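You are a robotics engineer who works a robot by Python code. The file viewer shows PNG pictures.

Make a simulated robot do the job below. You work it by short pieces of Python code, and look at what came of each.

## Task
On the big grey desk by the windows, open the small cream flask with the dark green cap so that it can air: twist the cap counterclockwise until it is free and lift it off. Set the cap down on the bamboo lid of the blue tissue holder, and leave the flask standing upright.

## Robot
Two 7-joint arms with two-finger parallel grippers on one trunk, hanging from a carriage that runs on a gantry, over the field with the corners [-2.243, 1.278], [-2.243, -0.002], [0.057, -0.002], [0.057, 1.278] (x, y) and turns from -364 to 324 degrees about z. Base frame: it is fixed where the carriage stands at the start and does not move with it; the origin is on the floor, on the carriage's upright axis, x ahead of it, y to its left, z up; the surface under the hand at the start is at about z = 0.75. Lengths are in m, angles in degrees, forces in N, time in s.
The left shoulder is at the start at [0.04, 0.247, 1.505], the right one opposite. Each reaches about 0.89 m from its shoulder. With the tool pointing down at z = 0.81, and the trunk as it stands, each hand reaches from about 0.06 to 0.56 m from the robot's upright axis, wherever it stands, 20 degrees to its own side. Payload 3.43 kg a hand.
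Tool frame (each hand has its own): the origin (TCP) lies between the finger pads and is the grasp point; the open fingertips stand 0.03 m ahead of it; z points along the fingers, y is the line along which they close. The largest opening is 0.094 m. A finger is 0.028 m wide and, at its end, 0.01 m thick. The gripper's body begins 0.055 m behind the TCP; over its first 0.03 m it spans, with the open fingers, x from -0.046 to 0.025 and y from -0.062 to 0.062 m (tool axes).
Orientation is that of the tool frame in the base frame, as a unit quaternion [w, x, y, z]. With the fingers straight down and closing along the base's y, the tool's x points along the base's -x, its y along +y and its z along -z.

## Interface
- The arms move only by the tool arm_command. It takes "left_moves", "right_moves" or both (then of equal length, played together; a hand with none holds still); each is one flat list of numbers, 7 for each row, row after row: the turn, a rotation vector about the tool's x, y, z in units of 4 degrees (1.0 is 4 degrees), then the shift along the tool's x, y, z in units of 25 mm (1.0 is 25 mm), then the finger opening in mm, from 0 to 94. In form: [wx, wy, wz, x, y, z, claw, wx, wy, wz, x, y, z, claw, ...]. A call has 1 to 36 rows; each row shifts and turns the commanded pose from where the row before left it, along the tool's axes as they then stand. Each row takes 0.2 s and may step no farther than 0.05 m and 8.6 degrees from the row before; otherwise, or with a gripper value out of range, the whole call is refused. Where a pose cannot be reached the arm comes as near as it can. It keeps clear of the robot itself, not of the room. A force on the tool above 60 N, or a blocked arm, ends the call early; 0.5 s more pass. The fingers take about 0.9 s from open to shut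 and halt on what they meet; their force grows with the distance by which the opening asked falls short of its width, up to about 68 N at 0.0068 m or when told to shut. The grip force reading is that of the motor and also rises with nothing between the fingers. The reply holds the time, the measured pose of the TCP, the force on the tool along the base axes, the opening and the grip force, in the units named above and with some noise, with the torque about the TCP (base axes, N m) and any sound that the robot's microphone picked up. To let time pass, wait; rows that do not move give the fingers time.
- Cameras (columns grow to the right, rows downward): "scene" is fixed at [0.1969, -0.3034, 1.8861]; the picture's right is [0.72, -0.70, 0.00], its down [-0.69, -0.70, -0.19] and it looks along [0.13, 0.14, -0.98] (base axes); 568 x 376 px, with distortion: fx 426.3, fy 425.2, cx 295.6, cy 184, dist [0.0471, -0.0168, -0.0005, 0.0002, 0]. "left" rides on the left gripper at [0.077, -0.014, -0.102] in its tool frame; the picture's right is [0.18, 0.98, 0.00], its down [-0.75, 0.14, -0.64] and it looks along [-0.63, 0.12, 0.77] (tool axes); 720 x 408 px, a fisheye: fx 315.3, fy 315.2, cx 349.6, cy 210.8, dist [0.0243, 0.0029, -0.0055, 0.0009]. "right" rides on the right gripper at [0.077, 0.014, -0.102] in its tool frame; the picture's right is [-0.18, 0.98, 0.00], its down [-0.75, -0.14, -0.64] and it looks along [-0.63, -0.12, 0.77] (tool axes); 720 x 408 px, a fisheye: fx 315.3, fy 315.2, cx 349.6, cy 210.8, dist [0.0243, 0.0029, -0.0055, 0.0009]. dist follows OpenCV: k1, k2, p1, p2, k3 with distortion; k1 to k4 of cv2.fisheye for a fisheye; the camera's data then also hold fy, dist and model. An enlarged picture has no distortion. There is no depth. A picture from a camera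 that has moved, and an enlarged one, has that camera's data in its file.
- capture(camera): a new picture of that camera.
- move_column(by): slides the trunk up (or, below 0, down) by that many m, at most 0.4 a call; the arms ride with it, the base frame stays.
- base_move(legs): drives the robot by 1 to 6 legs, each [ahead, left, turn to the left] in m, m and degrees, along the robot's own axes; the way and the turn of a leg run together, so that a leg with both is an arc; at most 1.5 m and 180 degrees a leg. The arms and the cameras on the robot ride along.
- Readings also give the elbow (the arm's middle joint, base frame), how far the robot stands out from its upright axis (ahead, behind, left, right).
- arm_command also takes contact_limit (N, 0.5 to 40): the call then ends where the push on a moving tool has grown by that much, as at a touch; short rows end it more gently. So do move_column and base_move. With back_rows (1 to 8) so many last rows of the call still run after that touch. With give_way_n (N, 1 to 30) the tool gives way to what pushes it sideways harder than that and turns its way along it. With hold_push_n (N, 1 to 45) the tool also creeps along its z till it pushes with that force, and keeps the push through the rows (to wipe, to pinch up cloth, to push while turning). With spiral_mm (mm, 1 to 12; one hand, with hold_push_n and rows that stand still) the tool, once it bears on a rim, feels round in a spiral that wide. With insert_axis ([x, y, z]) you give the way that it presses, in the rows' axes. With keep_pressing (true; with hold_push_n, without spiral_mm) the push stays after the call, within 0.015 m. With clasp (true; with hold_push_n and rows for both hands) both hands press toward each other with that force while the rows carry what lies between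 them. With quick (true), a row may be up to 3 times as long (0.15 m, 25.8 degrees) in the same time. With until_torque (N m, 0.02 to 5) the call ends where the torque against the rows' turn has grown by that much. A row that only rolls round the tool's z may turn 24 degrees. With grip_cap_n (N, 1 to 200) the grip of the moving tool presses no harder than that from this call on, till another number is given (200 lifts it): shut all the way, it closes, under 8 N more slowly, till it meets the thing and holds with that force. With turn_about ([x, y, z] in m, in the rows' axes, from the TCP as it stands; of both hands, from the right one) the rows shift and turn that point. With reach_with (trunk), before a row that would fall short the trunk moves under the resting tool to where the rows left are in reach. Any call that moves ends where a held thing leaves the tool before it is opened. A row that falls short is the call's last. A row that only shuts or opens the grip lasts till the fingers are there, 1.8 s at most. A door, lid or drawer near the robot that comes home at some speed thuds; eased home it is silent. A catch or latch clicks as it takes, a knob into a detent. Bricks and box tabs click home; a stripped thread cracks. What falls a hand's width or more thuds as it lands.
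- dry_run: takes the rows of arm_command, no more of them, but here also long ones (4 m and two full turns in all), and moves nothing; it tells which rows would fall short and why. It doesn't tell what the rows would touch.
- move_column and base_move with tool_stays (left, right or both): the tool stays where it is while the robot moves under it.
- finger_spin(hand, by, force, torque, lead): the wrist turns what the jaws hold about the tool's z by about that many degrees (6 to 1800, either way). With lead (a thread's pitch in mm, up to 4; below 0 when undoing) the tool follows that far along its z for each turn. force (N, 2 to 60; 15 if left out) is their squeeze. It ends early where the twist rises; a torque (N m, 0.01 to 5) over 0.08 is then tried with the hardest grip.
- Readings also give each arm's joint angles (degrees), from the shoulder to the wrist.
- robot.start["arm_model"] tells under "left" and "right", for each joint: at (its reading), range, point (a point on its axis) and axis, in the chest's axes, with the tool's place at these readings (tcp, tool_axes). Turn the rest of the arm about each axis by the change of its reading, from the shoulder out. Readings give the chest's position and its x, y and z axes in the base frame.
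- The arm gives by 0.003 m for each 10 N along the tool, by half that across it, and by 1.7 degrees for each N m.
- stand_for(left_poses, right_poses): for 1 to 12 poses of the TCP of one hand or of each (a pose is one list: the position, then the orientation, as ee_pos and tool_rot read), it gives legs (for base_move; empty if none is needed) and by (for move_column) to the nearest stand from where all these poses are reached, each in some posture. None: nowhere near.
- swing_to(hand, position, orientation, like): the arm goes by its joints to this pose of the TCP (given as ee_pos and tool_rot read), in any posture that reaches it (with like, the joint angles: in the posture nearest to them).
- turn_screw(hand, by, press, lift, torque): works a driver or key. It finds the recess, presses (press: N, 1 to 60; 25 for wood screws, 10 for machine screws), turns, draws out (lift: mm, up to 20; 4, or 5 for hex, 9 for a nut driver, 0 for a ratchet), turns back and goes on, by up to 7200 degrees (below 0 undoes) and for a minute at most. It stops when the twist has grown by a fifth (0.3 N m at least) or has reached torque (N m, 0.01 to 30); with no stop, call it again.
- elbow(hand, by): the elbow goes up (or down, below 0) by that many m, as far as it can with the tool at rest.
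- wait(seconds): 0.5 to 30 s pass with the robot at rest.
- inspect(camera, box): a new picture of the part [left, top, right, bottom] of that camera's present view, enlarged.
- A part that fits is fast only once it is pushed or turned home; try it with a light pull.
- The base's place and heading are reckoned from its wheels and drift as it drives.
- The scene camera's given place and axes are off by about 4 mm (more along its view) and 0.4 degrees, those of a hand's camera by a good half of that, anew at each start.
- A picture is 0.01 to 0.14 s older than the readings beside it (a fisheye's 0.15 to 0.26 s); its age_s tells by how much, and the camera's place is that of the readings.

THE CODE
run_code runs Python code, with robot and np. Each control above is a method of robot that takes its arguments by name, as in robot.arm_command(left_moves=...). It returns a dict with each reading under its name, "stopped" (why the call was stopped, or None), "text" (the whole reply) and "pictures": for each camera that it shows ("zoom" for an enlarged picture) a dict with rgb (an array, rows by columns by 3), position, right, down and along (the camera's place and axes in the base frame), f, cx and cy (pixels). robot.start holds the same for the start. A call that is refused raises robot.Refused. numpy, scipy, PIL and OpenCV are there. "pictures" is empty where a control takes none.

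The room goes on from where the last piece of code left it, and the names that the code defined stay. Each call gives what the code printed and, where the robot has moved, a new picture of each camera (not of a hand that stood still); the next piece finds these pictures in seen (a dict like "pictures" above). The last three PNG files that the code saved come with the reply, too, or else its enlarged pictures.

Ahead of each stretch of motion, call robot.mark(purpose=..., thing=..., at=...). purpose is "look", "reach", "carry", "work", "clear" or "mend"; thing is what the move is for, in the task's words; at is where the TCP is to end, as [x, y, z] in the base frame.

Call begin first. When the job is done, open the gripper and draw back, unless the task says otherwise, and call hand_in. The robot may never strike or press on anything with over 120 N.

Request:
begin()

```text
The code runs in /workdir/runs/start0.
t: 0.0
left_ee_pos: [0.2427, 0.2107, 1.0673]
left_tool_rot: [0.0, 0.0, 1.0, 0.001]
left_force: [0.0, -0.6, 0.5]
left_ft_torque: [0.0, 0.02, 0.0]
left_width: 0.094
left_grip_force: 0.0
left_joint angles: [-31.4, 6.0, -9.2, 135.7, 1.1, -103.8, 10.0]
left_elbow: [-0.1115, 0.2776, 1.2003]
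right_ee_pos: [0.5554, -0.0863, 1.0902]
right_tool_rot: [0.0, 0.0, 1.0, 0.0]
right_force: [-0.5, 0.1, -0.4]
right_ft_torque: [0.01, 0.0, -0.05]
right_width: 0.0943
right_grip_force: 0.1
right_joint angles: [80.2, 12.3, -101.9, 64.2, -73.3, -2.6, 142.5]
right_elbow: [0.3697, -0.2877, 1.4359]
trunk travel left (down, up): [-0.658, 0.123]
robot x, y, heading: [0.0006, -0.0025, 0.1]
stands out: [0.616, 0.179, 0.335, 0.367]
chest position: [0.0, 0.0002, 1.5057]
chest axes: [[1.0, 0.0, 0.0], [0.0, 1.0, 0.0], [0.0, 0.0, 1.0]]
at 0 s; pictures: scene, right, left
```

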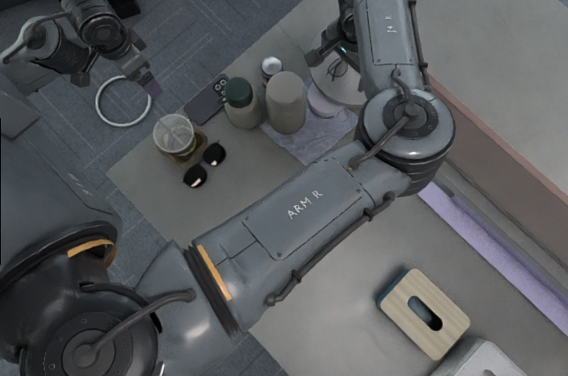

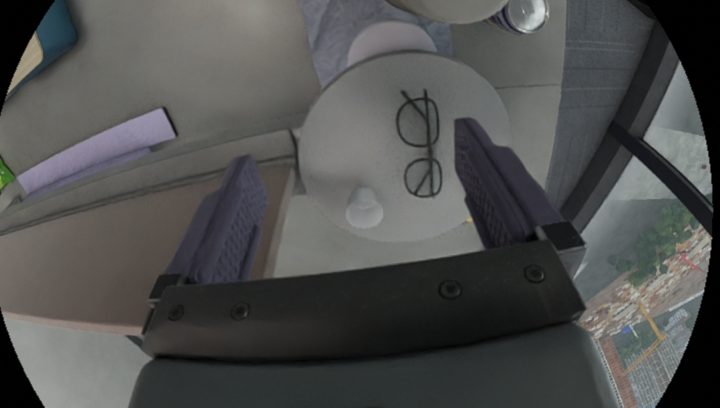

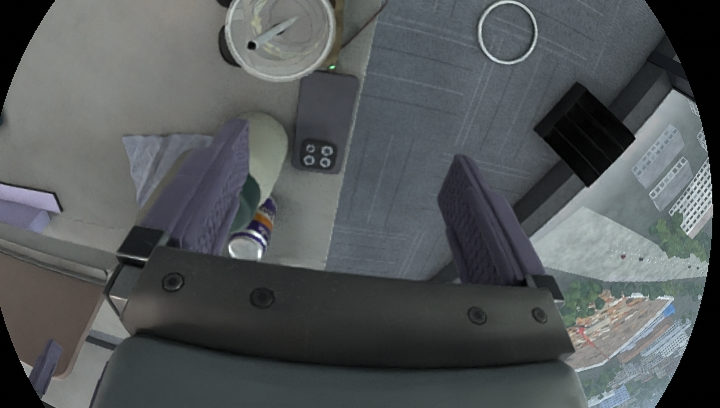

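```python
from PIL import Image
s=robot.start
print(s.keys())
for c,p in s['pictures'].items():
    print(c,{k:v for k,v in p.items() if k!='rgb'})
print(s['arm_model'])
a=robot.inspect(camera='scene',box=[140,30,380,200])
b=robot.inspect(camera='scene',box=[350,240,520,376])
c=robot.inspect(camera='left',box=[130,0,420,280])
```

```text
dict_keys(['stopped', 'text', 't', 'left_ee_pos', 'left_tool_rot', 'left_force', 'left_ft_torque', 'left_width', 'left_grip_force', 'left_joint angles', 'left_elbow', 'right_ee_pos', 'right_tool_rot', 'right_force', 'right_ft_torque', 'right_width', 'right_grip_force', 'right_joint angles', 'right_elbow', 'trunk travel left (down, up)', 'robot x, y, heading', 'stands out', 'chest position', 'chest axes', 'pictures', 'arm_model'])
scene {'position': array([ 0.1969, -0.3034,  1.8861]), 'right': array([ 0.7153, -0.6988,  0.    ]), 'down': array([-0.686 , -0.7022, -0.1905]), 'along': array([ 0.1332,  0.1363, -0.9817]), 'f': 426.3, 'cx': 295.6, 'cy': 184.0, 'fy': 425.2, 'dist': array([ 0.0471, -0.0168, -0.0005,  0.0002,  0.    ]), 'model': 'radial', 'age_s': 0.098}
right {'position': array([ 0.4785, -0.0733,  1.1908]), 'right': array([0.1841, 0.9829, 0.0015]), 'down': array([ 0.7534, -0.142 ,  0.6421]), 'along': array([ 0.6313, -0.1171, -0.7666]), 'f': 315.3, 'cx': 349.6, 'cy': 210.8, 'fy': 315.2, 'dist': array([ 0.0243,  0.0029, -0.0055,  0.0009]), 'model': 'fisheye', 'age_s': 0.187}
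left {'position': array([0.1664, 0.1935, 1.1682]), 'right': array([-1.849e-01,  9.828e-01, -3.000e-04]), 'down': array([0.7531, 0.1418, 0.6425]), 'along': array([ 0.6315,  0.1185, -0.7663]), 'f': 315.3, 'cx': 349.6, 'cy': 210.8, 'fy': 315.2, 'dist': array([ 0.0243,  0.0029, -0.0055,  0.0009]), 'model': 'fisheye', 'age_s': 0.179}
{'left': {'at': [-31.42, 6.0, -9.23, 135.69, 1.07, -103.76, 9.95], 'range': [[-66.0, 170.0], [-23.0, 147.0], [-147.0, 147.0], [2.0, 144.0], [-84.0, 84.0], [-115.0, 115.0], [-172.0, 172.0]], 'point': [[0.04, 0.1732, 0.0], [0.04, 0.2462, 0.0], [-0.0127, 0.2568, -0.0862], [-0.1096, 0.2766, -0.3041], [0.1676, 0.2226, -0.2671], [0.2423, 0.2095, -0.2485], [0.2423, 0.2095, -0.3035]], 'axis': [[0.0, -1.0, 0.0], [0.8534, 0.0, -0.5213], [0.5185, -0.1046, 0.8487], [-0.1907, -0.9816, -0.0044], [-0.2343, 0.0411, 0.9713], [-0.1728, -0.985, 0.0], [0.0, 0.0, 1.0]], 'slides': [False, False, False, False, False, False, False], 'tcp': [0.2423, 0.2095, -0.4385], 'tool_axes': [[-1.0, -0.0001, 0.0], [-0.0001, 1.0, 0.0], [0.0, 0.0, -1.0]]}, 'right': {'at': [80.2, 12.3, -101.9, 64.21, -73.3, -2.6, 142.53], 'range': [[-66.0, 170.0], [-23.0, 147.0], [-147.0, 147.0], [2.0, 144.0], [-84.0, 84.0], [-115.0, 115.0], [-172.0, 172.0]], 'point': [[0.04, -0.1732, 0.0], [0.04, -0.2462, 0.0], [0.1379, -0.2678, -0.0169], [0.3715, -0.2885, -0.0638], [0.5583, -0.0901, -0.1465], [0.5554, -0.0879, -0.2246], [0.5554, -0.0879, -0.2796]], 'axis': [[0.0, -1.0, 0.0], [-0.1702, 0.0, -0.9854], [0.9628, -0.2131, -0.1663], [0.2099, 0.2014, 0.9568], [0.7927, -0.6079, -0.0459], [0.6085, 0.7936, -0.0002], [-0.0006, 0.0002, -1.0]], 'slides': [False, False, False, False, False, False, False], 'tcp': [0.5553, -0.0879, -0.4146], 'tool_axes': [[-1.0, 0.0002, 0.0006], [0.0002, 1.0, 0.0002], [-0.0006, 0.0002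, -1.0]]}}
at 0 s; pictures: 002_zoom.png, 003_zoom.png, 004_zoom.png
```

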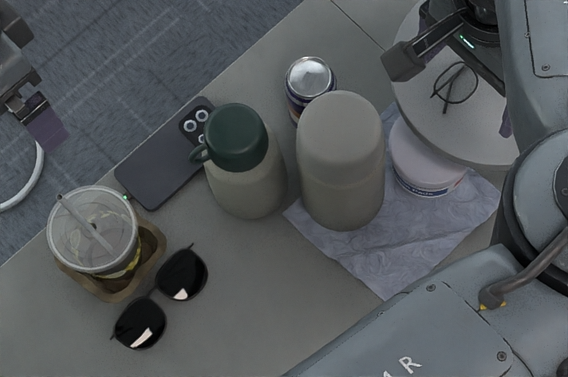

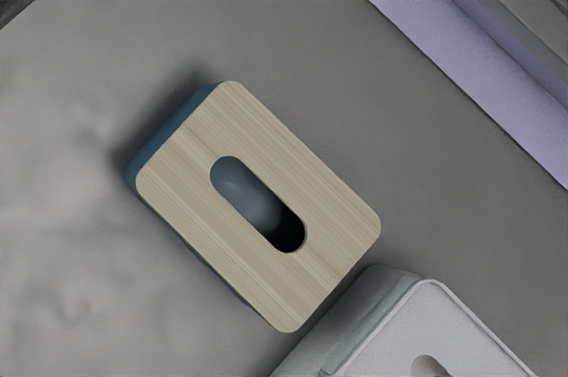

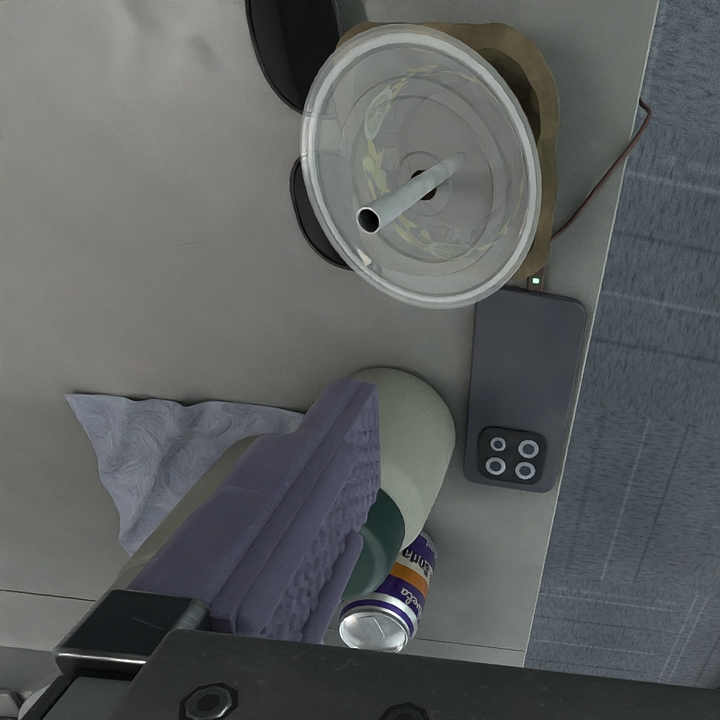

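```python
import cv2
from scipy.spatial.transform import Rotation as R
def ray(p,u,v):
    m=p.get('model',None); f=p['f']; fy=p.get('fy',f)
    K=np.array([[f,0,p['cx']],[0,fy,p['cy']],[0,0,1.]])
    pt=np.array([[[u,v]]],float)
    if m=='fisheye': x,y=cv2.fisheye.undistortPoints(pt,K,np.array(p['dist'],float))[0,0]
    elif m=='radial': x,y=cv2.undistortPoints(pt,K,np.array(p['dist'],float))[0,0]
    else: x,y=(u-p['cx'])/f,(v-p['cy'])/fy
    d=x*np.array(p['right'])+y*np.array(p['down'])+np.array(p['along'])
    return np.array(p['position']),d/np.linalg.norm(d)
def atz(p,u,v,z):
    o,d=ray(p,u,v); return o+d*(z-o[2])/d[2]
def proj(p,X):
    X=np.atleast_2d(np.array(X,float))-np.array(p['position'])
    c=np.stack([X@np.array(p['right']),X@np.array(p['down']),X@np.array(p['along'])],1)
    m=p.get('model',None); f=p['f']; fy=p.get('fy',f)
    K=np.array([[f,0,p['cx']],[0,fy,p['cy']],[0,0,1.]])
    if m=='fisheye': return cv2.fisheye.projectPoints(c[None],np.zeros(3),np.zeros(3),K,np.array(p['dist'],float))[0][0]
    if m=='radial': return cv2.projectPoints(c,np.zeros(3),np.zeros(3),K,np.array(p['dist'],float))[0][:,0]
    return np.stack([f*c[:,0]/c[:,2]+p['cx'],fy*c[:,1]/c[:,2]+p['cy']],1)
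def tri(*rs):
    A=np.zeros((3,3));b=np.zeros(3)
    for o,d in rs:
        M=np.eye(3)-np.outer(d,d);A+=M;b+=M@o
    X=np.linalg.solve(A,b)
    return X,[np.linalg.norm(np.cross(X-o,d)) for o,d in rs]
zs=a['pictures']['zoom']; zt=b['pictures']['zoom']; zl=c['pictures']['zoom']
for z in (zs,zt,zl): print({k:v for k,v in z.items() if k!='rgb'},z['rgb'].shape)
z1=robot.inspect(camera='scene',box=[205,60,300,145])['pictures']['zoom']
z2=robot.inspect(camera='left',box=[190,100,340,270])['pictures']['zoom']
z3=robot.inspect(camera='right',box=[280,0,580,250])['pictures']['zoom']
for z in (z1,z2,z3): print({k:v for k,v in z.items() if k!='rgb'},z['rgb'].shape)
```

```text
{'position': array([ 0.1969, -0.3034,  1.8861]), 'right': array([ 0.7153, -0.6988,  0.    ]), 'down': array([-0.686 , -0.7022, -0.1905]), 'along': array([ 0.1332,  0.1363, -0.9817]), 'f': 947.3, 'cx': 362.2, 'cy': 340.8, 'age_s': 0.098} (377, 568, 3)
{'position': array([ 0.1969, -0.3034,  1.8861]), 'right': array([ 0.7153, -0.6988,  0.    ]), 'down': array([-0.686 , -0.7022, -0.1905]), 'along': array([ 0.1332,  0.1363, -0.9817]), 'f': 1186.3, 'cx': -99.4, 'cy': -154.5, 'age_s': 0.098} (377, 568, 3)
{'position': array([0.1664, 0.1935, 1.1682]), 'right': array([-1.849e-01,  9.828e-01, -3.000e-04]), 'down': array([0.7531, 0.1418, 0.6425]), 'along': array([ 0.6315,  0.1185, -0.7663]), 'f': 569.2, 'cx': 569.0, 'cy': 558.0, 'age_s': 0.179} (720, 720, 3)
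{'position': array([ 0.1969, -0.3034,  1.8861]), 'right': array([ 0.7153, -0.6988,  0.    ]), 'down': array([-0.686 , -0.7022, -0.1905]), 'along': array([ 0.1332,  0.1363, -0.9817]), 'f': 1891.8, 'cx': 474.7, 'cy': 549.3, 'age_s': 0.098} (377, 568, 3)
{'position': array([0.1664, 0.1935, 1.1682]), 'right': array([-1.849e-01,  9.828e-01, -3.000e-04]), 'down': array([0.7531, 0.1418, 0.6425]), 'along': array([ 0.6315,  0.1185, -0.7663]), 'f': 1188.4, 'cx': 719.6, 'cy': 474.0, 'age_s': 0.179} (720, 720, 3)
{'position': array([ 0.4785, -0.0733,  1.1908]), 'right': array([0.1841, 0.9829, 0.0015]), 'down': array([ 0.7534, -0.142 ,  0.6421]), 'along': array([ 0.6313, -0.1171, -0.7666]), 'f': 538.4, 'cx': 140.9, 'cy': 584.3, 'age_s': 0.187} (720, 720, 3)
at 0 s; pictures: 005_zoom.png, 006_zoom.png, 007_zoom.png
```

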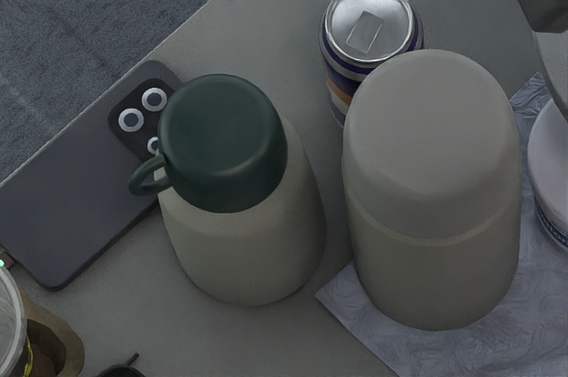

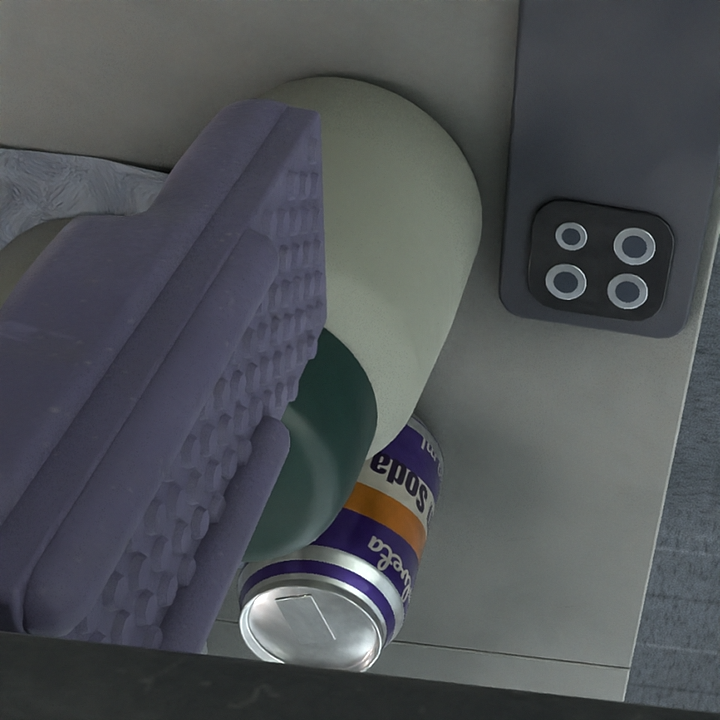

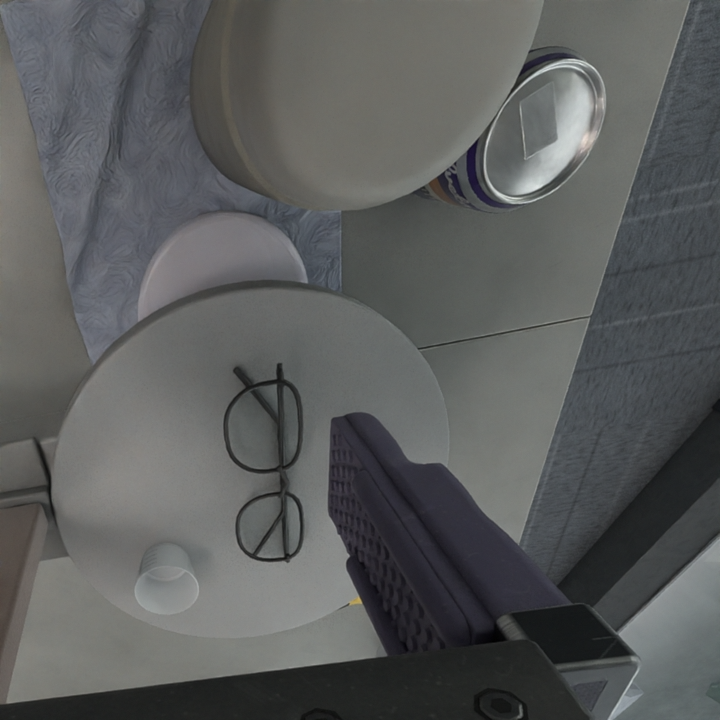

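```python
np.set_printoptions(precision=4,suppress=True)
# phone lenses: z1 (154,98),(131,119) ; z2 (627,291),(634,245)
print('lens1',tri(ray(z1,154,98),ray(z2,627,291)))
print('lens2',tri(ray(z1,131,119),ray(z2,634,245)))
print('can top',tri(ray(zs,310,77),ray(z2,311,628),ray(z3,543,131)))
print('straw top',tri(ray(zs,59,197),ray(zl,368,220)))
print('cup lid centre',tri(ray(zs,93,229),ray(zl,423,180)))
print('napkin corner',tri(ray(zs,283,213),ray(zl,66,395)))
print('led',tri(ray(zs,126,198),ray(zl,536,281)))
for z in (0.75,0.85,0.88,0.9,0.92,0.95):
    print(z,'cap',atz(z1,217,126,z),'big',atz(z1,432,127,z))
print('flask base near', atz(z1,255,305,0.75), atz(z1,326,235,0.75), atz(z2,330,76,0.75),atz(z2,482,205,0.75))
```

```text
lens1 (array([0.4076, 0.2013, 0.7712]), [np.float64(0.002202343872704503), np.float64(0.002202343872704428)])
lens2 (array([0.3879, 0.2013, 0.7703]), [np.float64(0.002130292518921867), np.float64(0.00213029251892184)])
can top (array([0.5105, 0.105 , 0.8706]), [np.float64(0.0035741360888570236), np.float64(0.001399236591559542), np.float64(0.0021850295289664308)])
straw top (array([0.2063, 0.1415, 0.9785]), [np.float64(0.001420196596052466), np.float64(0.0014201965960524128)])
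cup lid centre (array([0.2094, 0.1373, 0.8748]), [np.float64(0.0010164146321618515), np.float64(0.0010164146321619092)])
napkin corner (array([ 0.3457, -0.0174,  0.9114]), [np.float64(0.021490807553226944), np.float64(0.02149080755322687)])
led (array([0.2681, 0.1897, 0.7606]), [np.float64(0.0026175860990009688), np.float64(0.002617586099000924)])
0.75 cap [0.4259 0.1667 0.75  ] big [0.5237 0.0702 0.75  ]
0.85 cap [0.4057 0.1254 0.85  ] big [0.495  0.0373 0.85  ]
0.88 cap [0.3997 0.1129 0.88  ] big [0.4863 0.0274 0.88  ]
0.9 cap [0.3956 0.1047 0.9   ] big [0.4806 0.0209 0.9   ]
0.92 cap [0.3916 0.0964 0.92  ] big [0.4748 0.0143 0.92  ]
0.95 cap [0.3856 0.084  0.95  ] big [0.4662 0.0044 0.95  ]
flask base near [0.3616 0.0624 0.75  ] [0.4252 0.0648 0.75  ] [0.3539 0.0865 0.75  ] [0.3948 0.143  0.75  ]
at 0 s; pictures: none, as the robot has not moved
```

```python
from scipy.optimize import least_squares
def fitc(obs,x0,fixz=None):
    def res(q):
        z=q[3] if fixz is None else fixz
        r=[]
        for p,pts in obs:
            for u,v in pts:
                X=atz(p,u,v,z); r.append(np.hypot(X[0]-q[0],X[1]-q[1])-q[2])
        return r
    o=least_squares(res,x0 if fixz is None else x0[:3]); return o.x,np.abs(o.fun).max()
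rim1=[(170,183),(190,203),(220,212),(250,208),(275,190),(287,160),(286,135)]
rim2=[(325,328),(350,352),(370,385),(377,415),(372,450)]
print('rim',fitc([(z1,rim1),(z2,rim2)],[.39,.1,.03,.88]))
for z in (.86,.87,.88,.89): print(z,fitc([(z1,rim1)],[.39,.1,.03,.88],z))
b1=[(225,301),(255,305),(285,297),(310,275),(324,245)]
b2=[(270,90),(300,79),(330,76),(370,84),(410,107),(450,145),(475,180)]
print('base',fitc([(z1,b1),(z2,b2)],[.39,.1,.04,.75]))
for z in (.75,.76): print(z,fitc([(z1,b1)],[.39,.1,.03,.88],z),fitc([(z2,b2)],[.39,.1,.03,.88],z))
def up(p,name,box=None,k=2):
    im=p['rgb']
    if box: im=im[box[1]:box[3],box[0]:box[2]]
    im=cv2.resize(im,None,fx=k,fy=k,interpolation=cv2.INTER_CUBIC)
    im=(255*(im/255.)**0.7).astype(np.uint8)
    Image.fromarray(im).save(name)
up(z1,'z1.png',[100,30,400,330],3)
```

```text
rim (array([0.3912, 0.0961, 0.0372, 0.891 ]), np.float64(0.0016419612126136601))
0.86 (array([0.3959, 0.1055, 0.0362]), np.float64(0.0004980731952841308))
0.87 (array([0.3939, 0.1015, 0.0358]), np.float64(0.0004932188067681489))
0.88 (array([0.392 , 0.0975, 0.0355]), np.float64(0.0004883652153368223))
0.89 (array([0.3901, 0.0936, 0.0351]), np.float64(0.0004835110792773198))
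base (array([0.3929, 0.0947, 0.0479, 0.767 ]), np.float64(0.002923643633850344))
0.75 (array([0.3915, 0.098 , 0.0465]), np.float64(0.0003647447594593428)) (array([0.4046, 0.0925, 0.0503]), np.float64(0.0010546765018321497))
0.76 (array([0.3898, 0.0944, 0.0461]), np.float64(0.00036153313816175703)) (array([0.3989, 0.095 , 0.0491]), np.float64(0.001029457912763647))
at 0 s; pictures: z1.png
```

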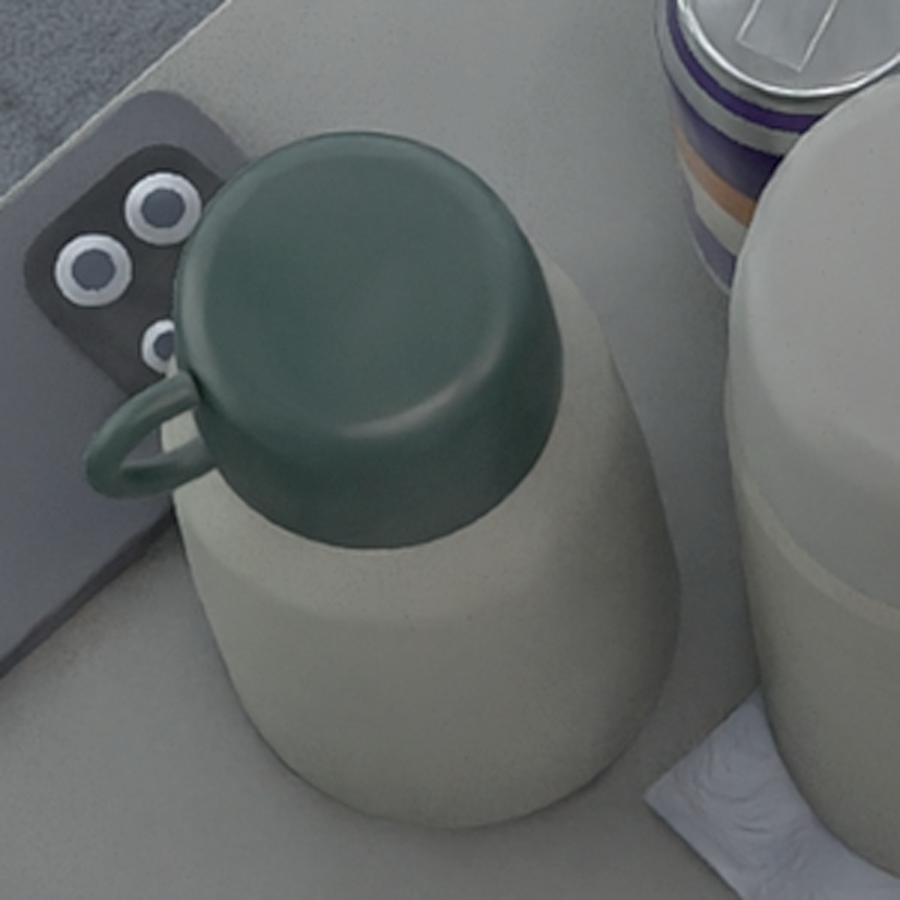

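```python
def P1(pts): return [((u+0.5)/3-0.5+100,(v+0.5)/3-0.5+30) for u,v in pts]
def closest(p,u,v,c):
    o,d=ray(p,u,v); t=((np.array(c)-o[:2])@d[:2])/(d[:2]@d[:2]); X=o+t*d
    return round(X[2],4),round(np.hypot(*(X[:2]-c)),4)
for c0 in ([0.391,0.096],):
    print('L',[closest(z1,u,v,c0) for u,v in P1([(163,430),(175,500),(195,570),(215,630),(240,700)])])
    print('R',[closest(z1,u,v,c0) for u,v in P1([(590,310),(615,370),(645,440),(665,510),(680,590)])])
    print('capL',[closest(z1,u,v,c0) for u,v in P1([(175,300),(180,360),(200,430)])])
    print('capR',[closest(z1,u,v,c0) for u,v in P1([(530,230),(550,290),(562,350)])])
    print('z2',[closest(z2,u,v,c0) for u,v in [(482,210),(474,265),(450,325),(430,375),(410,420),(390,445)]])
    print('z2cap',[closest(z2,u,v,c0) for u,v in [(372,450),(357,490),(330,530)]])
sh=P1([(185,515),(230,570),(300,605),(380,618),(450,605),(520,570)])
for z in (.85,.86,.87,.88): print('sh',z,fitc([(z1,sh)],[.39,.1,.03,.88],z))
top=P1([(176,280),(200,205),(260,152),(350,131),(440,150),(500,195)])
for z in (.91,.92,.93,.94): print('top',z,fitc([(z1,top)],[.39,.1,.03,.88],z))
top2=[(250,562),(280,560),(310,545),(335,523)]
print(fitc([(z1,top),(z2,top2)],[.39,.1,.03,.92]))
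for z in (.89,.9,.91,.92): print('loop',z,atz(z1,*P1([(87,470)])[0],z),atz(z1,*P1([(190,390)])[0],z),atz(z1,*P1([(210,455)])[0],z))
# big flask
bb=[(372,302),(400,322),(435,331),(475,322),(503,298),(517,268)]
print('big base',fitc([(z1,bb)],[.48,.02,.05,.88],.757))
bt=[(345,130),(360,85),(395,56),(435,49),(480,65),(510,100)]
bt3=[(250,195),(300,208),(350,210),(410,192),(470,150),(515,85),(540,20)]
print('big top',fitc([(z1,bt),(z3,bt3[2:])],[.48,.02,.05,.95]))
for z in (.93,.95,.97): print(z,fitc([(z1,bt)],[.48,.02,.05,.88],z))
```

```text
L [(np.float64(0.8958), np.float64(0.041)), (np.float64(0.8652), np.float64(0.0442)), (np.float64(0.8309), np.float64(0.0461)), (np.float64(0.7991), np.float64(0.0474)), (np.float64(0.7593), np.float64(0.0486))]
R [(np.float64(0.8906), np.float64(0.0415)), (np.float64(0.8617), np.float64(0.0436)), (np.float64(0.826), np.float64(0.0464)), (np.float64(0.7885), np.float64(0.0474)), (np.float64(0.7429), np.float64(0.0469))]
capL [(np.float64(0.9429), np.float64(0.03)), (np.float64(0.9197), np.float64(0.0332)), (np.float64(0.8885), np.float64(0.0347))]
capR [(np.float64(0.9286), np.float64(0.0342)), (np.float64(0.9019), np.float64(0.0351)), (np.float64(0.8743), np.float64(0.0347))]
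z2 [(np.float64(0.7425), np.float64(0.0473)), (np.float64(0.7841), np.float64(0.0507)), (np.float64(0.8249), np.float64(0.049)), (np.float64(0.8548), np.float64(0.0478)), (np.float64(0.879), np.float64(0.0463)), (np.float64(0.8922), np.float64(0.0431))]
z2cap [(np.float64(0.896), np.float64(0.0387)), (np.float64(0.914), np.float64(0.0385)), (np.float64(0.9317), np.float64(0.0354))]
sh 0.85 (array([0.3937, 0.1043, 0.0439]), np.float64(0.0003774588699989104))
sh 0.86 (array([0.3918, 0.1004, 0.0434]), np.float64(0.0003738162758982269))
sh 0.87 (array([0.3899, 0.0964, 0.043 ]), np.float64(0.0003701736346446091))
sh 0.88 (array([0.388 , 0.0925, 0.0426]), np.float64(0.0003665339855122851))
top 0.91 (array([0.3926, 0.0996, 0.0329]), np.float64(0.0005528451846545518))
top 0.92 (array([0.3906, 0.0955, 0.0325]), np.float64(0.0005471812497079911))
top 0.93 (array([0.3886, 0.0913, 0.0322]), np.float64(0.0005415167092466464))
top 0.94 (array([0.3866, 0.0872, 0.0319]), np.float64(0.0005358508551231572))
(array([0.3929, 0.0979, 0.0303, 0.9252]), np.float64(0.004028659056448277))
loop 0.89 [0.3381 0.1169 0.89  ] [0.3624 0.1152 0.89  ] [0.3564 0.1032 0.89  ]
loop 0.9 [0.3367 0.1127 0.9   ] [0.3608 0.111  0.9   ] [0.3548 0.0991 0.9   ]
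loop 0.91 [0.3353 0.1085 0.91  ] [0.3591 0.1068 0.91  ] [0.3532 0.095  0.91  ]
loop 0.92 [0.3339 0.1043 0.92  ] [0.3575 0.1026 0.92  ] [0.3516 0.0909 0.92  ]
big base (array([0.4657, 0.006 , 0.0516]), np.float64(0.000480839577582326))
big top (array([0.4708, 0.0122, 0.0447, 0.938 ]), np.float64(0.0035971196234456104))
0.93 (array([0.4707, 0.0111, 0.0458]), np.float64(0.00042665927895029626))
0.95 (array([0.465 , 0.0045, 0.0448]), np.float64(0.00041773422534325394))
0.97 (array([ 0.4592, -0.0021,  0.0439]), np.float64(0.0004088090102074629))
at 0 s; pictures: none, as the robot has not moved
```

```python
AM=s['arm_model']
def fk(h,q,chest):
    m=AM[h]; Rm=np.eye(3); t=np.zeros(3); pts=[]
    for i in range(7):
        p=np.array(m['point'][i]); ax=np.array(m['axis'][i]); ax=ax/np.linalg.norm(ax)
        pts.append(Rm@p+t+chest)
        Ri=R.from_rotvec(ax*np.radians(q[i]-m['at'][i])).as_matrix()
        t=Rm@(p-Ri@p)+t; Rm=Rm@Ri
    return Rm@np.array(m['tcp'])+t+chest, Rm@np.array(m['tool_axes']).T, np.array(pts)
def ik(h,pos,Rt,chest,q0,w=1e-4):
    rg=np.array(AM[h]['range'])
    def res(q):
        p,Rm,_=fk(h,q,chest)
        return np.r_[(p-pos)*10,R.from_matrix(Rt.T@Rm).as_rotvec(),w*(q-q0)]
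    o=least_squares(res,np.clip(q0,rg[:,0]+.1,rg[:,1]-.1),bounds=(rg[:,0],rg[:,1]))
    return o.x,np.linalg.norm(o.fun[:6])
def side(az,tilt=0,camup=True):
    a,t=np.radians(az),np.radians(tilt)
    z=np.array([np.cos(a)*np.cos(t),np.sin(a)*np.cos(t),-np.sin(t)])
    x=np.array([np.cos(a)*np.sin(t),np.sin(a)*np.sin(t),np.cos(t)])*(1 if camup else -1)
    return np.stack([x,np.cross(z,x),z],1)
def down(az):
    a=np.radians(az); x=np.array([np.cos(a),np.sin(a),0]); z=np.array([0,0,-1.])
    return np.stack([x,np.cross(z,x),z],1)
def q2R(q): return R.from_quat([q[1],q[2],q[3],q[0]]).as_matrix()
def R2q(M):
    q=R.from_matrix(M).as_quat(); return [q[3],q[0],q[1],q[2]]
C=np.array([0.391,0.097])
rng=np.random.default_rng(0)
for dz in (0,-0.1,-0.2):
  ch=np.array([0,0,1.5057+dz])
  for az in (-50,-65,-80):
    for cu in (True,False):
        Rt=side(az,0,cu); pos=np.r_[C,0.855]-0.012*Rt[:,2]
        rg=np.array(AM['left']['range']); best=[]
        for k in range(6):
            q,e=ik('left',pos,Rt,ch,rng.uniform(rg[:,0],rg[:,1])*0.6,1e-5)
            if e<2e-3: best.append((np.minimum(q-rg[:,0],rg[:,1]-q).min(),q))
        best.sort(key=lambda t:-t[0])
        print(dz,az,cu,[(round(m),np.round(q).astype(int).tolist(),np.round(fk('left',q,ch)[2][3],2).tolist()) for m,q in best[:2]])
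for z in (.82,.84,.86): print(z,[atz(zt,u,v,z)[:2] for u,v in [(228,74),(388,228),(288,340),(130,183)]])
print([atz(s['pictures']['scene'],u,v,.755)[:2] for u,v in [(106,173),(300,376),(300,0)]])
```

```text
0 -50 True [(19, [8, 14, -57, 33, 14, 62, -153], [0.11, 0.3, 1.18]), (19, [11, 8, -65, 21, 35, 65, -134], [0.12, 0.27, 1.18])]
0 -50 False [(32, [7, 14, -49, 34, -3, 62, 13], [0.1, 0.31, 1.18]), (32, [8, 14, -54, 34, 8, 62, 22], [0.1, 0.3, 1.18])]
0 -65 True []
0 -65 False []
0 -80 True []
0 -80 False []
-0.1 -50 True [(40, [15, 35, -86, 70, 43, 33, -132], [0.12, 0.42, 1.12]), (29, [21, 34, -100, 67, 55, 28, -124], [0.14, 0.41, 1.13])]
-0.1 -50 False [(56, [-1, 33, -53, 75, 10, 40, 25], [0.05, 0.41, 1.11]), (55, [-2, 32, -52, 75, 9, 40, 24], [0.05, 0.41, 1.11])]
-0.1 -65 True [(36, [27, 35, -102, 62, 48, 42, -120], [0.17, 0.41, 1.14]), (36, [27, 34, -103, 62, 48, 42, -120], [0.17, 0.41, 1.14])]
-0.1 -65 False [(59, [12, 36, -67, 69, 7, 49, 30], [0.11, 0.42, 1.12]), (44, [24, 36, -95, 64, 40, 44, 54], [0.16, 0.42, 1.14])]
-0.1 -80 True [(42, [29, 34, -95, 58, 27, 59, -130], [0.18, 0.41, 1.14]), (42, [32, 32, -104, 54, 42, 57, -117], [0.19, 0.4, 1.14])]
-0.1 -80 False [(55, [24, 35, -77, 60, -4, 60, 27], [0.16, 0.42, 1.14]), (51, [20, 32, -61, 56, -33, 59, 5], [0.16, 0.4, 1.13])]
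-0.2 -50 True [(38, [27, 49, -99, 96, 46, 19, -134], [0.15, 0.48, 1.08]), (35, [22, 49, -93, 97, 42, 20, -137], [0.13, 0.48, 1.08])]
-0.2 -50 False [(45, [-20, 22, -13, 98, -31, 23, 4], [-0.04, 0.37, 1.0]), (45, [-4, 44, -52, 99, 12, 26, 27], [0.04, 0.46, 1.04])]
-0.2 -65 True [(42, [35, 50, -104, 91, 37, 31, -130], [0.17, 0.49, 1.1]), (42, [35, 50, -103, 92, 37, 32, -130], [0.17, 0.49, 1.1])]
-0.2 -65 False [(51, [-3, 41, -38, 93, -19, 35, 19], [0.05, 0.45, 1.04]), (50, [2, 46, -50, 94, -7, 36, 26], [0.07, 0.47, 1.05])]
-0.2 -80 True [(41, [40, 49, -101, 86, 23, 46, -131], [0.19, 0.48, 1.11]), (35, [34, 50, -91, 86, 13, 47, -137], [0.17, 0.48, 1.1])]
-0.2 -80 False [(58, [16, 46, -58, 86, -20, 47, 23], [0.13, 0.47, 1.07]), (57, [13, 44, -52, 85, -27, 46, 19], [0.12, 0.47, 1.06])]
0.82 [array([ 0.4047, -0.5042]), array([ 0.4073, -0.6889]), array([ 0.2781, -0.6898]), array([ 0.2755, -0.5078])]
0.84 [array([ 0.4008, -0.5004]), array([ 0.4034, -0.6817]), array([ 0.2766, -0.6826]), array([ 0.274, -0.504])]
0.86 [array([ 0.3969, -0.4967]), array([ 0.3994, -0.6745]), array([ 0.2751, -0.6753]), array([ 0.2725, -0.5001])]
[array([0.0061, 0.2321]), array([ 0.0201, -0.4999]), array([0.7433, 0.2375])]
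at 0 s; pictures: none, as the robot has not moved
```

```python
from scipy.spatial.transform import Slerp
def pose(r,h): return np.array(r[h+'_ee_pos'],float),q2R(r[h+'_tool_rot'])
def ease(n,k=0.25):
    # trapezoid speed profile
    t=(np.arange(n)+0.5)/n; v=np.minimum(1,np.minimum(t,1-t)/k+0.15); c=np.cumsum(v); return c/c[-1]
def rows_from(p0,R0,poses,claws):
    out=[]; p,Rm=p0,R0
    for (p1,R1),cl in zip(poses,claws):
        w=np.degrees(R.from_matrix(Rm.T@R1).as_rotvec())/4; d=Rm.T@(p1-p)/0.025
        out+= [*w,*d,cl]; p,Rm=p1,R1
    return [float(x) for x in out]
def line(p0,R0,p1,R1,n,via=None,k=0.25):
    sl=Slerp([0,1],R.from_matrix([R0,R1])); out=[]
    for t in ease(n,k):
        t=min(t,1.0)
        p=(1-t)*p0+t*p1 if via is None else (1-t)**2*p0+2*t*(1-t)*np.array(via)+t*t*p1
        out.append((p,sl(t).as_matrix()))
    return out
def chk(rows):
    a=np.array(rows).reshape(-1,7); return len(a),np.linalg.norm(a[:,:3],axis=1).max()*4,np.linalg.norm(a[:,3:6],axis=1).max()*.025
print('ring',tri(ray(s['pictures']['scene'],123,101),ray(s['pictures']['left'],507,32)))
print('glasses',tri(ray(zs,452,85),ray(z3,262,425)))
pl,Rl=pose(s,'left'); pr,Rr=pose(s,'right')
AZ=-65; RL=side(AZ); PL=np.r_[C,0.96]-0.13*RL[:,2]
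RR=down(168); PR=np.r_[C,1.11]
n=21
Lp=line(pl,Rl,PL,RL,n,via=[0.29,0.25,1.04],k=0.2); Rp=line(pr,Rr,PR,RR,n)
lm=rows_from(pl,Rl,Lp,[94]*n); rm=rows_from(pr,Rr,Rp,[94]*n)
print(chk(lm),chk(rm),PL)
print(robot.dry_run(left_moves=lm,right_moves=rm)['text'])
q=np.array(s['right_joint angles'])
for p,M in Rp: q,e=ik('right',p,M,np.array([0,0,1.5057]),q)
print(q,e,fk('right',q,np.array([0,0,1.5057]))[2][3])
q=np.array(s['left_joint angles'])
for p,M in Lp:
    q,e=ik('left',p,M,np.array([0,0,1.5057]),q); print(np.round(q),round(e,4),fk('left',q,np.array([0,0,1.5057]))[2][[3,5]].round(2).tolist())
```

```text
ring (array([0.1607, 0.7144, 0.1477]), [np.float64(0.0030541957640758104), np.float64(0.003054195764075843)])
glasses (array([ 0.5968, -0.0352,  0.9315]), [np.float64(0.0035441146366209124), np.float64(0.0035441146366210767)])
(21, np.float64(7.51910064049696), np.float64(0.009977232972503431)) (21, np.float64(0.6957482054113768), np.float64(0.014321907520694822)) [0.3361 0.2148 0.96  ]
left hand would fall short: row 2, 3, 4, 5, 6, 7, 8, 9, 10, 11, 12, 13, 14, 15, 16, 17, 18, 19, 20 (row 2: the arm would meet the robot's body; short by 0.004 m and 4.0 degrees; another posture of the arm reaches the last pose; with reach_with the robot looks for a place from which the rows are in reach)
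right hand would fall short: row 14, 15, 16, 17, 18, 19, 20 (row 14: joint 5, 7 at its end (1 is at the shoulder); short by 0.004 m and 0.0 degrees; another posture of the arm reaches the last pose; with reach_with the robot looks for a place from which the rows are in reach)
[ 69.3055  -2.183  -87.9162  77.6224 -84.     -15.8962 172.    ] 0.18471508526006866 [ 0.356  -0.2021  1.3875]
[ -31.    4.   -8.  135.    2. -105.    7.] 0.0 [[-0.11, 0.26, 1.2], [0.25, 0.22, 1.26]]
[ -30.   -0.   -5.  134.    4. -106.    3.] 0.0 [[-0.1, 0.24, 1.2], [0.25, 0.23, 1.25]]
[ -28.   -5.   -1.  132.    7. -109.   -2.] 0.0 [[-0.09, 0.21, 1.19], [0.26, 0.24, 1.25]]
[ -25.  -11.    5.  130.   11. -112.   -6.] 0.0 [[-0.07, 0.19, 1.19], [0.28, 0.26, 1.24]]
[ -20.  -22.   16.  127.    1. -115.   -5.] 0.0103 [[-0.04, 0.13, 1.2], [0.29, 0.28, 1.23]]
[ -18.  -23.   19.  125.    7. -115.   -8.] 0.0655 [[-0.03, 0.12, 1.2], [0.29, 0.3, 1.22]]
[ -17.  -23.   20.  123.   15. -115.  -11.] 0.123 [[-0.02, 0.12, 1.19], [0.29, 0.31, 1.21]]
[ -15.  -23.   21.  121.   22. -115.  -12.] 0.1814 [[-0.02, 0.12, 1.19], [0.29, 0.32, 1.2]]
[ -14.  -23.   22.  119.   28. -115.  -13.] 0.2396 [[-0.01, 0.12, 1.19], [0.29, 0.32, 1.19]]
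[ -12.  -23.   23.  117.   34. -115.  -14.] 0.2967 [[0.0, 0.13, 1.19], [0.29, 0.33, 1.18]]
[ -11.  -23.   24.  114.   40. -115.  -13.] 0.3524 [[0.01, 0.13, 1.19], [0.29, 0.34, 1.17]]
[  -9.  -23.   26.  112.   45. -115.  -13.] 0.4063 [[0.02, 0.13, 1.19], [0.29, 0.34, 1.16]]
[  -7.  -23.   27.  109.   50. -115.  -12.] 0.4581 [[0.03, 0.13, 1.19], [0.29, 0.34, 1.15]]
[  -5.  -23.   29.  106.   54. -115.  -12.] 0.5074 [[0.04, 0.13, 1.19], [0.29, 0.35, 1.14]]
[  -3.  -23.   31.  103.   59. -115.  -11.] 0.5539 [[0.05, 0.13, 1.19], [0.29, 0.35, 1.13]]
[   0.  -23.   33.   99.   62. -115.  -10.] 0.5968 [[0.07, 0.13, 1.19], [0.3, 0.35, 1.11]]
[   4.  -23.   38.   94.   65. -115.   -9.] 0.6339 [[0.09, 0.13, 1.19], [0.3, 0.36, 1.09]]
[  51.  -23.  140.   90.  -40. -115.   40.] 0.4806 [[0.27, 0.13, 1.29], [0.23, 0.36, 1.03]]
[  49.  -23.  137.   87.  -33. -115.   40.] 0.4377 [[0.27, 0.13, 1.28], [0.23, 0.36, 1.01]]
[  47.  -23.  135.   84.  -27. -115.   39.] 0.4066 [[0.26, 0.13, 1.27], [0.24, 0.36, 1.0]]
[  47.  -23.  134.   83.  -24. -115.   38.] 0.3897 [[0.26, 0.13, 1.27], [0.24, 0.36, 0.99]]
at 0 s; pictures: scene
```

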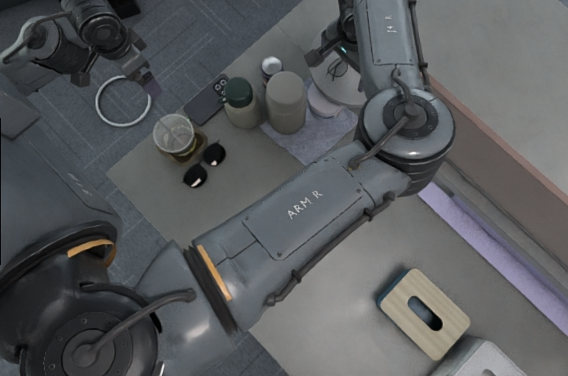

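```python
def sweep(h,pos,Rt,ch,n=25):
    rg=np.array(AM[h]['range']); out=[]
    for k in range(n):
        q,e=ik(h,pos,Rt,ch,rng.uniform(rg[:,0],rg[:,1])*0.8,1e-5)
        if e<2e-3: out.append((fk(h,q,ch)[2][3],q))
    out.sort(key=lambda t:t[0][2]); return out
for dz,z in ((0,1.08),(-0.08,1.0),(-0.08,0.92)):
    print(dz,z)
    o=sweep('right',np.r_[C,z],down(168),np.array([0,0,1.5057+dz]))
    for e,q in o[::max(1,len(o)//6)]: print('  ',e.round(2),np.round(q))
ch=np.array([0,0,1.5057])
PL=np.r_[C,0.94]-0.13*RL[:,2]
o=sweep('left',PL,RL,ch)
for e,q in o[::max(1,len(o)//8)]: print('L',e.round(2),np.round(q))
```

```text
0 1.08
   [ 0.14 -0.15  1.19] [  13.  -13.  -43.   89.    1. -107.   56.]
   [ 0.14 -0.15  1.19] [  14.  -12.  -45.   89.    6. -107.   53.]
   [ 0.15 -0.16  1.19] [  15.  -11.  -47.   88.   12. -107.   49.]
   [ 0.13 -0.13  1.2 ] [  11.  -16.  -35.   88.  -22. -108.   71.]
   [ 0.16 -0.16  1.2 ] [  19.  -10.  -54.   87.   33. -108.   35.]
   [ 0.17 -0.16  1.2 ] [  20.   -9.  -56.   86.   38. -109.   31.]
   [ 0.34 -0.1   1.56] [ 105.  -23. -140.   86.  -35.   16. -146.]
-0.08 1.0
   [ 0.14 -0.15  1.11] [  14.  -12.  -45.   89.    6. -107.   52.]
   [ 0.14 -0.16  1.11] [  15.  -11.  -46.   88.   10. -107.   50.]
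   [ 0.14 -0.16  1.11] [  15.  -11.  -47.   88.   11. -107.   49.]
   [ 0.17 -0.16  1.12] [  20.  -10.  -56.   86.   37. -109.   32.]
   [ 0.12 -0.1   1.13] [  10.  -23.  -24.   84.  -52. -111.   90.]
   [ 0.36 -0.17  1.35] [  79.   -7. -106.   78.  -74.   -8. -172.]
   [ 0.36 -0.17  1.35] [  79.   -7. -106.   78.  -74.   -8. -172.]
   [ 0.34 -0.1   1.48] [ 105.  -23. -140.   86.  -35.   16. -146.]
   [ 0.34 -0.1   1.48] [ 105.  -23. -140.   86.  -34.   16. -146.]
-0.08 0.92
   [ 0.13 -0.16  1.11] [ 12. -12. -43.  78.   0. -95.  56.]
   [ 0.13 -0.16  1.11] [ 13. -12. -46.  78.  11. -95.  48.]
   [ 0.14 -0.15  1.11] [ 13. -12. -48.  77.  25. -95.  37.]
   [ 0.14 -0.15  1.12] [ 14. -13. -51.  75.  37. -95.  27.]
   [ 0.15 -0.14  1.12] [ 16. -15. -32.  72. -51. -94.  98.]
   [ 0.33 -0.17  1.26] [ 62.  -8. -97.  64. -74. -24. 172.]
   [ 0.34 -0.1   1.4 ] [  89.  -23. -142.   74.  -39.   12. -155.]
L [0.1  0.38 1.2 ] [  5.  24. -11.  38. -84.  41. 138.]
L [0.1  0.38 1.2 ] [  5.  24. -11.  38. -84.  41. 138.]
L [0.08 0.4  1.2 ] [  2.  28. -19.  47. -73.  49. 148.]
L [0.06 0.43 1.22] [ -1.  36. -34.  60. -44.  58. 172.]
L [0.06 0.45 1.23] [  -0.   41.  -45.   64.  -22.   61. -172.]
L [0.07 0.46 1.24] [   2.   43.  -55.   66.   -5.   62. -159.]
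L [0.1  0.46 1.25] [  11.   44.  -79.   62.   33.   60. -131.]
L [0.09 0.46 1.25] [   8.   44.  -71.   65.   20.   61. -141.]
L [0.09 0.46 1.25] [   9.   44.  -74.   64.   25.   60. -137.]
at 0 s; pictures: none, as the robot has not moved
```

```python
def dry_right(dx,dy,dz,az0,zpre=1.0,turn=330):
    off=np.array([-dx,-dy,-dz])
    P=[(np.r_[C,zpre]+off,down(az0)),(np.r_[C,0.92]+off,down(az0))]
    P+=[(np.r_[C,0.92]+off,down(az0+t)) for t in np.arange(30,turn+1,30)]
    t=robot.dry_run(right_moves=rows_from(pr,Rr,P,[94]*len(P)))['text']
    return t.split('\n')[0]
for dy in (0,0.1,0.15):
  for dz in (-0.08,):
    for az0 in (168,195):
        print(dy,dz,az0,dry_right(0,dy,dz,az0))
```

```text
0 -0.08 168 right hand would fall short: row 1, 2 (row 1: joint 5, 7 at its end (1 is at the shoulder); short by 0.058 m and 3.0 degrees; the last pose is in reach with the trunk moved by -0.05 m; with reach_with the robot looks for a place from which the rows are in reach)
0 -0.08 195 every row is in reach
0.1 -0.08 168 right hand would fall short: row 1, 2 (row 1: joint 5, 7 at its end (1 is at the shoulder); short by 0.042 m and 3.0 degrees; another posture of the arm reaches the last pose; with reach_with the robot looks for a place from which the rows are in reach)
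0.1 -0.08 195 every row is in reach
0.15 -0.08 168 right hand would fall short: row 1 (row 1: joint 5, 7 at its end (1 is at the shoulder); short by 0.031 m and 2.0 degrees; another posture of the arm reaches the last pose; with reach_with the robot looks for a place from which the rows are in reach)
0.15 -0.08 195 every row is in reach
at 0 s; pictures: scene
```

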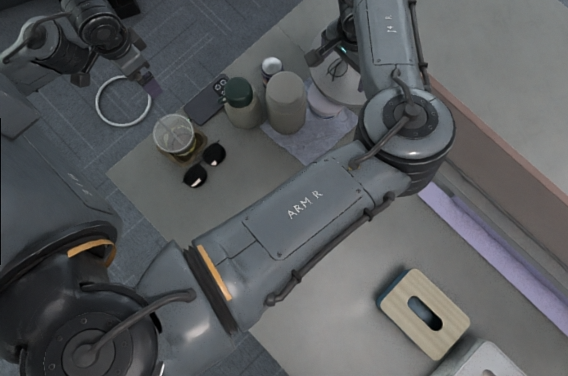

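```python
q0=np.array(s['left_joint angles']); 
q1,e=ik('left',PL,RL,ch,np.array([9,44,-74,64,25,60,-137.]))
print(q1,e)
Ms=[]
for t in np.linspace(0,1,13):
    p,M,pts=fk('left',q0+(q1-q0)*t,ch); Ms.append(M)
    print(round(t,2),p.round(3),M[:,2].round(2),M[:,0].round(2),pts[5].round(2))
print(sum(np.degrees(R.from_matrix(Ms[i].T@Ms[i+1]).magnitude()) for i in range(12)), np.degrees(R.from_matrix(Rl.T@RL).magnitude()))
# candidate paths through one mid orientation
def path2(p0,R0,pm,Rm_,p1,R1,n,k=0.15):
    out=[]
    s1=Slerp([0,1],R.from_matrix([R0,Rm_])); s2=Slerp([0,1],R.from_matrix([Rm_,R1]))
    for t in ease(n,k):
        t=min(t,1.0)
        p=(1-t)**2*p0+2*t*(1-t)*np.array(pm)+t*t*p1
        M=Slerp([0,1],R.concatenate([s1(t),s2(t)]))(t).as_matrix()
        out.append((p,M))
    return out
for name,Rm_ in [('fwd camdown',side(0,20,False)),('fwd45',side(0,45,False)),('fwd roll',side(-10,10,False)@R.from_euler('z',-60,degrees=True).as_matrix()),('fwd roll2',side(-10,30,False)@R.from_euler('z',-45,degrees=True).as_matrix())]:
  for pm in ([0.33,0.33,1.05],[0.33,0.4,1.0]):
    n=30
    Lp=path2(pl,Rl,pm,Rm_,PL,RL,n); lm=rows_from(pl,Rl,Lp,[94]*n)
    print(name,pm,chk(lm),robot.dry_run(left_moves=lm)['text'].split('\n')[0])
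```

```text
[   9.0384   44.317   -74.0278   63.9256   25.2347   60.4814 -137.3009] 3.856424696987712e-07
0.0 [0.242 0.21  1.067] [-0.  0. -1.] [-1. -0.  0.] [0.24 0.21 1.26]
0.08 [0.288 0.183 1.042] [ 0.18 -0.04 -0.98] [-0.94  0.28 -0.18] [0.25 0.19 1.23]
0.17 [0.327 0.156 1.022] [ 0.34 -0.08 -0.94] [-0.78  0.53 -0.33] [0.26 0.17 1.2 ]
0.25 [0.358 0.132 1.005] [ 0.48 -0.13 -0.87] [-0.54  0.74 -0.41] [0.27 0.16 1.17]
0.33 [0.382 0.112 0.99 ] [ 0.6  -0.19 -0.78] [-0.25  0.88 -0.41] [0.27 0.15 1.14]
0.42 [0.399 0.097 0.977] [ 0.7  -0.26 -0.67] [ 0.05  0.95 -0.32] [0.27 0.15 1.1 ]
0.5 [0.408 0.09  0.966] [ 0.76 -0.34 -0.55] [ 0.32  0.94 -0.14] [0.26 0.15 1.07]
0.58 [0.411 0.09  0.956] [ 0.8  -0.43 -0.43] [0.51 0.85 0.1 ] [0.26 0.17 1.04]
0.67 [0.407 0.097 0.949] [ 0.79 -0.52 -0.31] [0.61 0.71 0.36] [0.26 0.2  1.01]
0.75 [0.398 0.114 0.943] [ 0.75 -0.63 -0.2 ] [0.59 0.52 0.62] [0.25 0.23 0.98]
0.83 [0.382 0.138 0.939] [ 0.68 -0.73 -0.11] [0.47 0.31 0.83] [0.25 0.28 0.96]
0.92 [0.361 0.172 0.938] [ 0.56 -0.82 -0.04] [0.26 0.13 0.96] [0.25 0.33 0.95]
1.0 [0.336 0.215 0.94 ] [ 0.42 -0.91 -0.  ] [ 0. -0.  1.] [0.26 0.39 0.94]
237.030507236095 135.41542201123542
fwd camdown [0.33, 0.33, 1.05] (30, np.float64(10.99103135523958), np.float64(0.01011696705912575)) left hand would fall short: row 7, 8, 9, 10, 11, 12, 13, 14, 15, 16, 17, 18, 19, 20, 21, 22, 23, 24, 25, 26, 27, 28, 29, 30 (row 7: the arm would meet the robot's body; short by 0.01 m and 4.0 degrees; another posture of the arm reaches the last pose; with reach_with the robot looks for a place from which the rows are in reach)
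fwd camdown [0.33, 0.4, 1.0] (30, np.float64(10.99103135523958), np.float64(0.013538703584855254)) left hand would fall short: row 6, 7, 8, 9, 10, 11, 12, 13, 14, 15, 16, 17, 18, 19, 20, 21, 22, 23, 24, 25, 26, 27, 28, 29, 30 (row 6: the arm would meet the robot's body; short by 0.012 m and 4.0 degrees; another posture of the arm reaches the last pose; with reach_with the robot looks for a place from which the rows are in reach)
fwd45 [0.33, 0.33, 1.05] (30, np.float64(10.241097128817826), np.float64(0.01011696705912575)) left hand would fall short: row 18, 19, 20, 21, 22, 23, 24, 25, 26, 27, 28, 29, 30 (row 18: the arm would meet the robot's body; short by 0.008 m and 8.0 degrees; another posture of the arm reaches the last pose; with reach_with the robot looks for a place from which the rows are in reach)
fwd45 [0.33, 0.4, 1.0] (30, np.float64(10.241097128817826), np.float64(0.013538703584855254)) left hand would fall short: row 9, 10, 11, 12, 13, 14, 15, 16, 17, 18, 19, 20, 21, 22, 23, 24, 25, 26, 27, 28, 29, 30 (row 9: the arm would meet the robot's body; short by 0.01 m and 3.0 degrees; another posture of the arm reaches the last pose; with reach_with the robot looks for a place from which the rows are in reach)
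fwd roll [0.33, 0.33, 1.05] (30, np.float64(8.163496132565582), np.float64(0.01011696705912575)) left hand would fall short: row 4, 7, 8, 9, 10, 11, 12, 13, 14, 16, 20, 21, 22, 23, 24, 25, 26, 27, 28, 29 (row 4: the arm would meet the robot's body; short by 0.005 m and 3.0 degrees; another posture of the arm reaches the last pose; with reach_with the robot looks for a place from which the rows are in reach)
fwd roll [0.33, 0.4, 1.0] (30, np.float64(8.163496132565582), np.float64(0.013538703584855254)) left hand would fall short: row 4, 7, 8, 9, 10, 11, 12, 13, 14, 15, 20, 21, 22, 23, 24, 25, 26, 27, 28, 29, 30 (row 4: the arm would meet the robot's body; short by 0.01 m and 4.0 degrees; another posture of the arm reaches the last pose; with reach_with the robot looks for a place from which the rows are in reach)
fwd roll2 [0.33, 0.33, 1.05] (30, np.float64(8.525240227522291), np.float64(0.010116967059125752)) left hand would fall short: row 5, 9, 10, 11, 12, 14, 18, 19, 20, 21, 22, 23, 24, 25, 26, 27, 28, 29 (row 5: the arm would meet the robot's body; short by 0.007 m and 3.0 degrees; another posture of the arm reaches the last pose; with reach_with the robot looks for a place from which the rows are in reach)
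fwd roll2 [0.33, 0.4, 1.0] (30, np.float64(8.525240227522291), np.float64(0.013538703584855254)) left hand would fall short: row 5, 9, 10, 11, 12, 13, 14, 19, 20, 21, 22, 23, 24, 25, 26, 27, 28, 29, 30 (row 5: the arm would meet the robot's body; short by 0.015 m and 5.0 degrees; another posture of the arm reaches the last pose; with reach_with the robot looks for a place from which the rows are in reach)
at 0 s; pictures: scene
```

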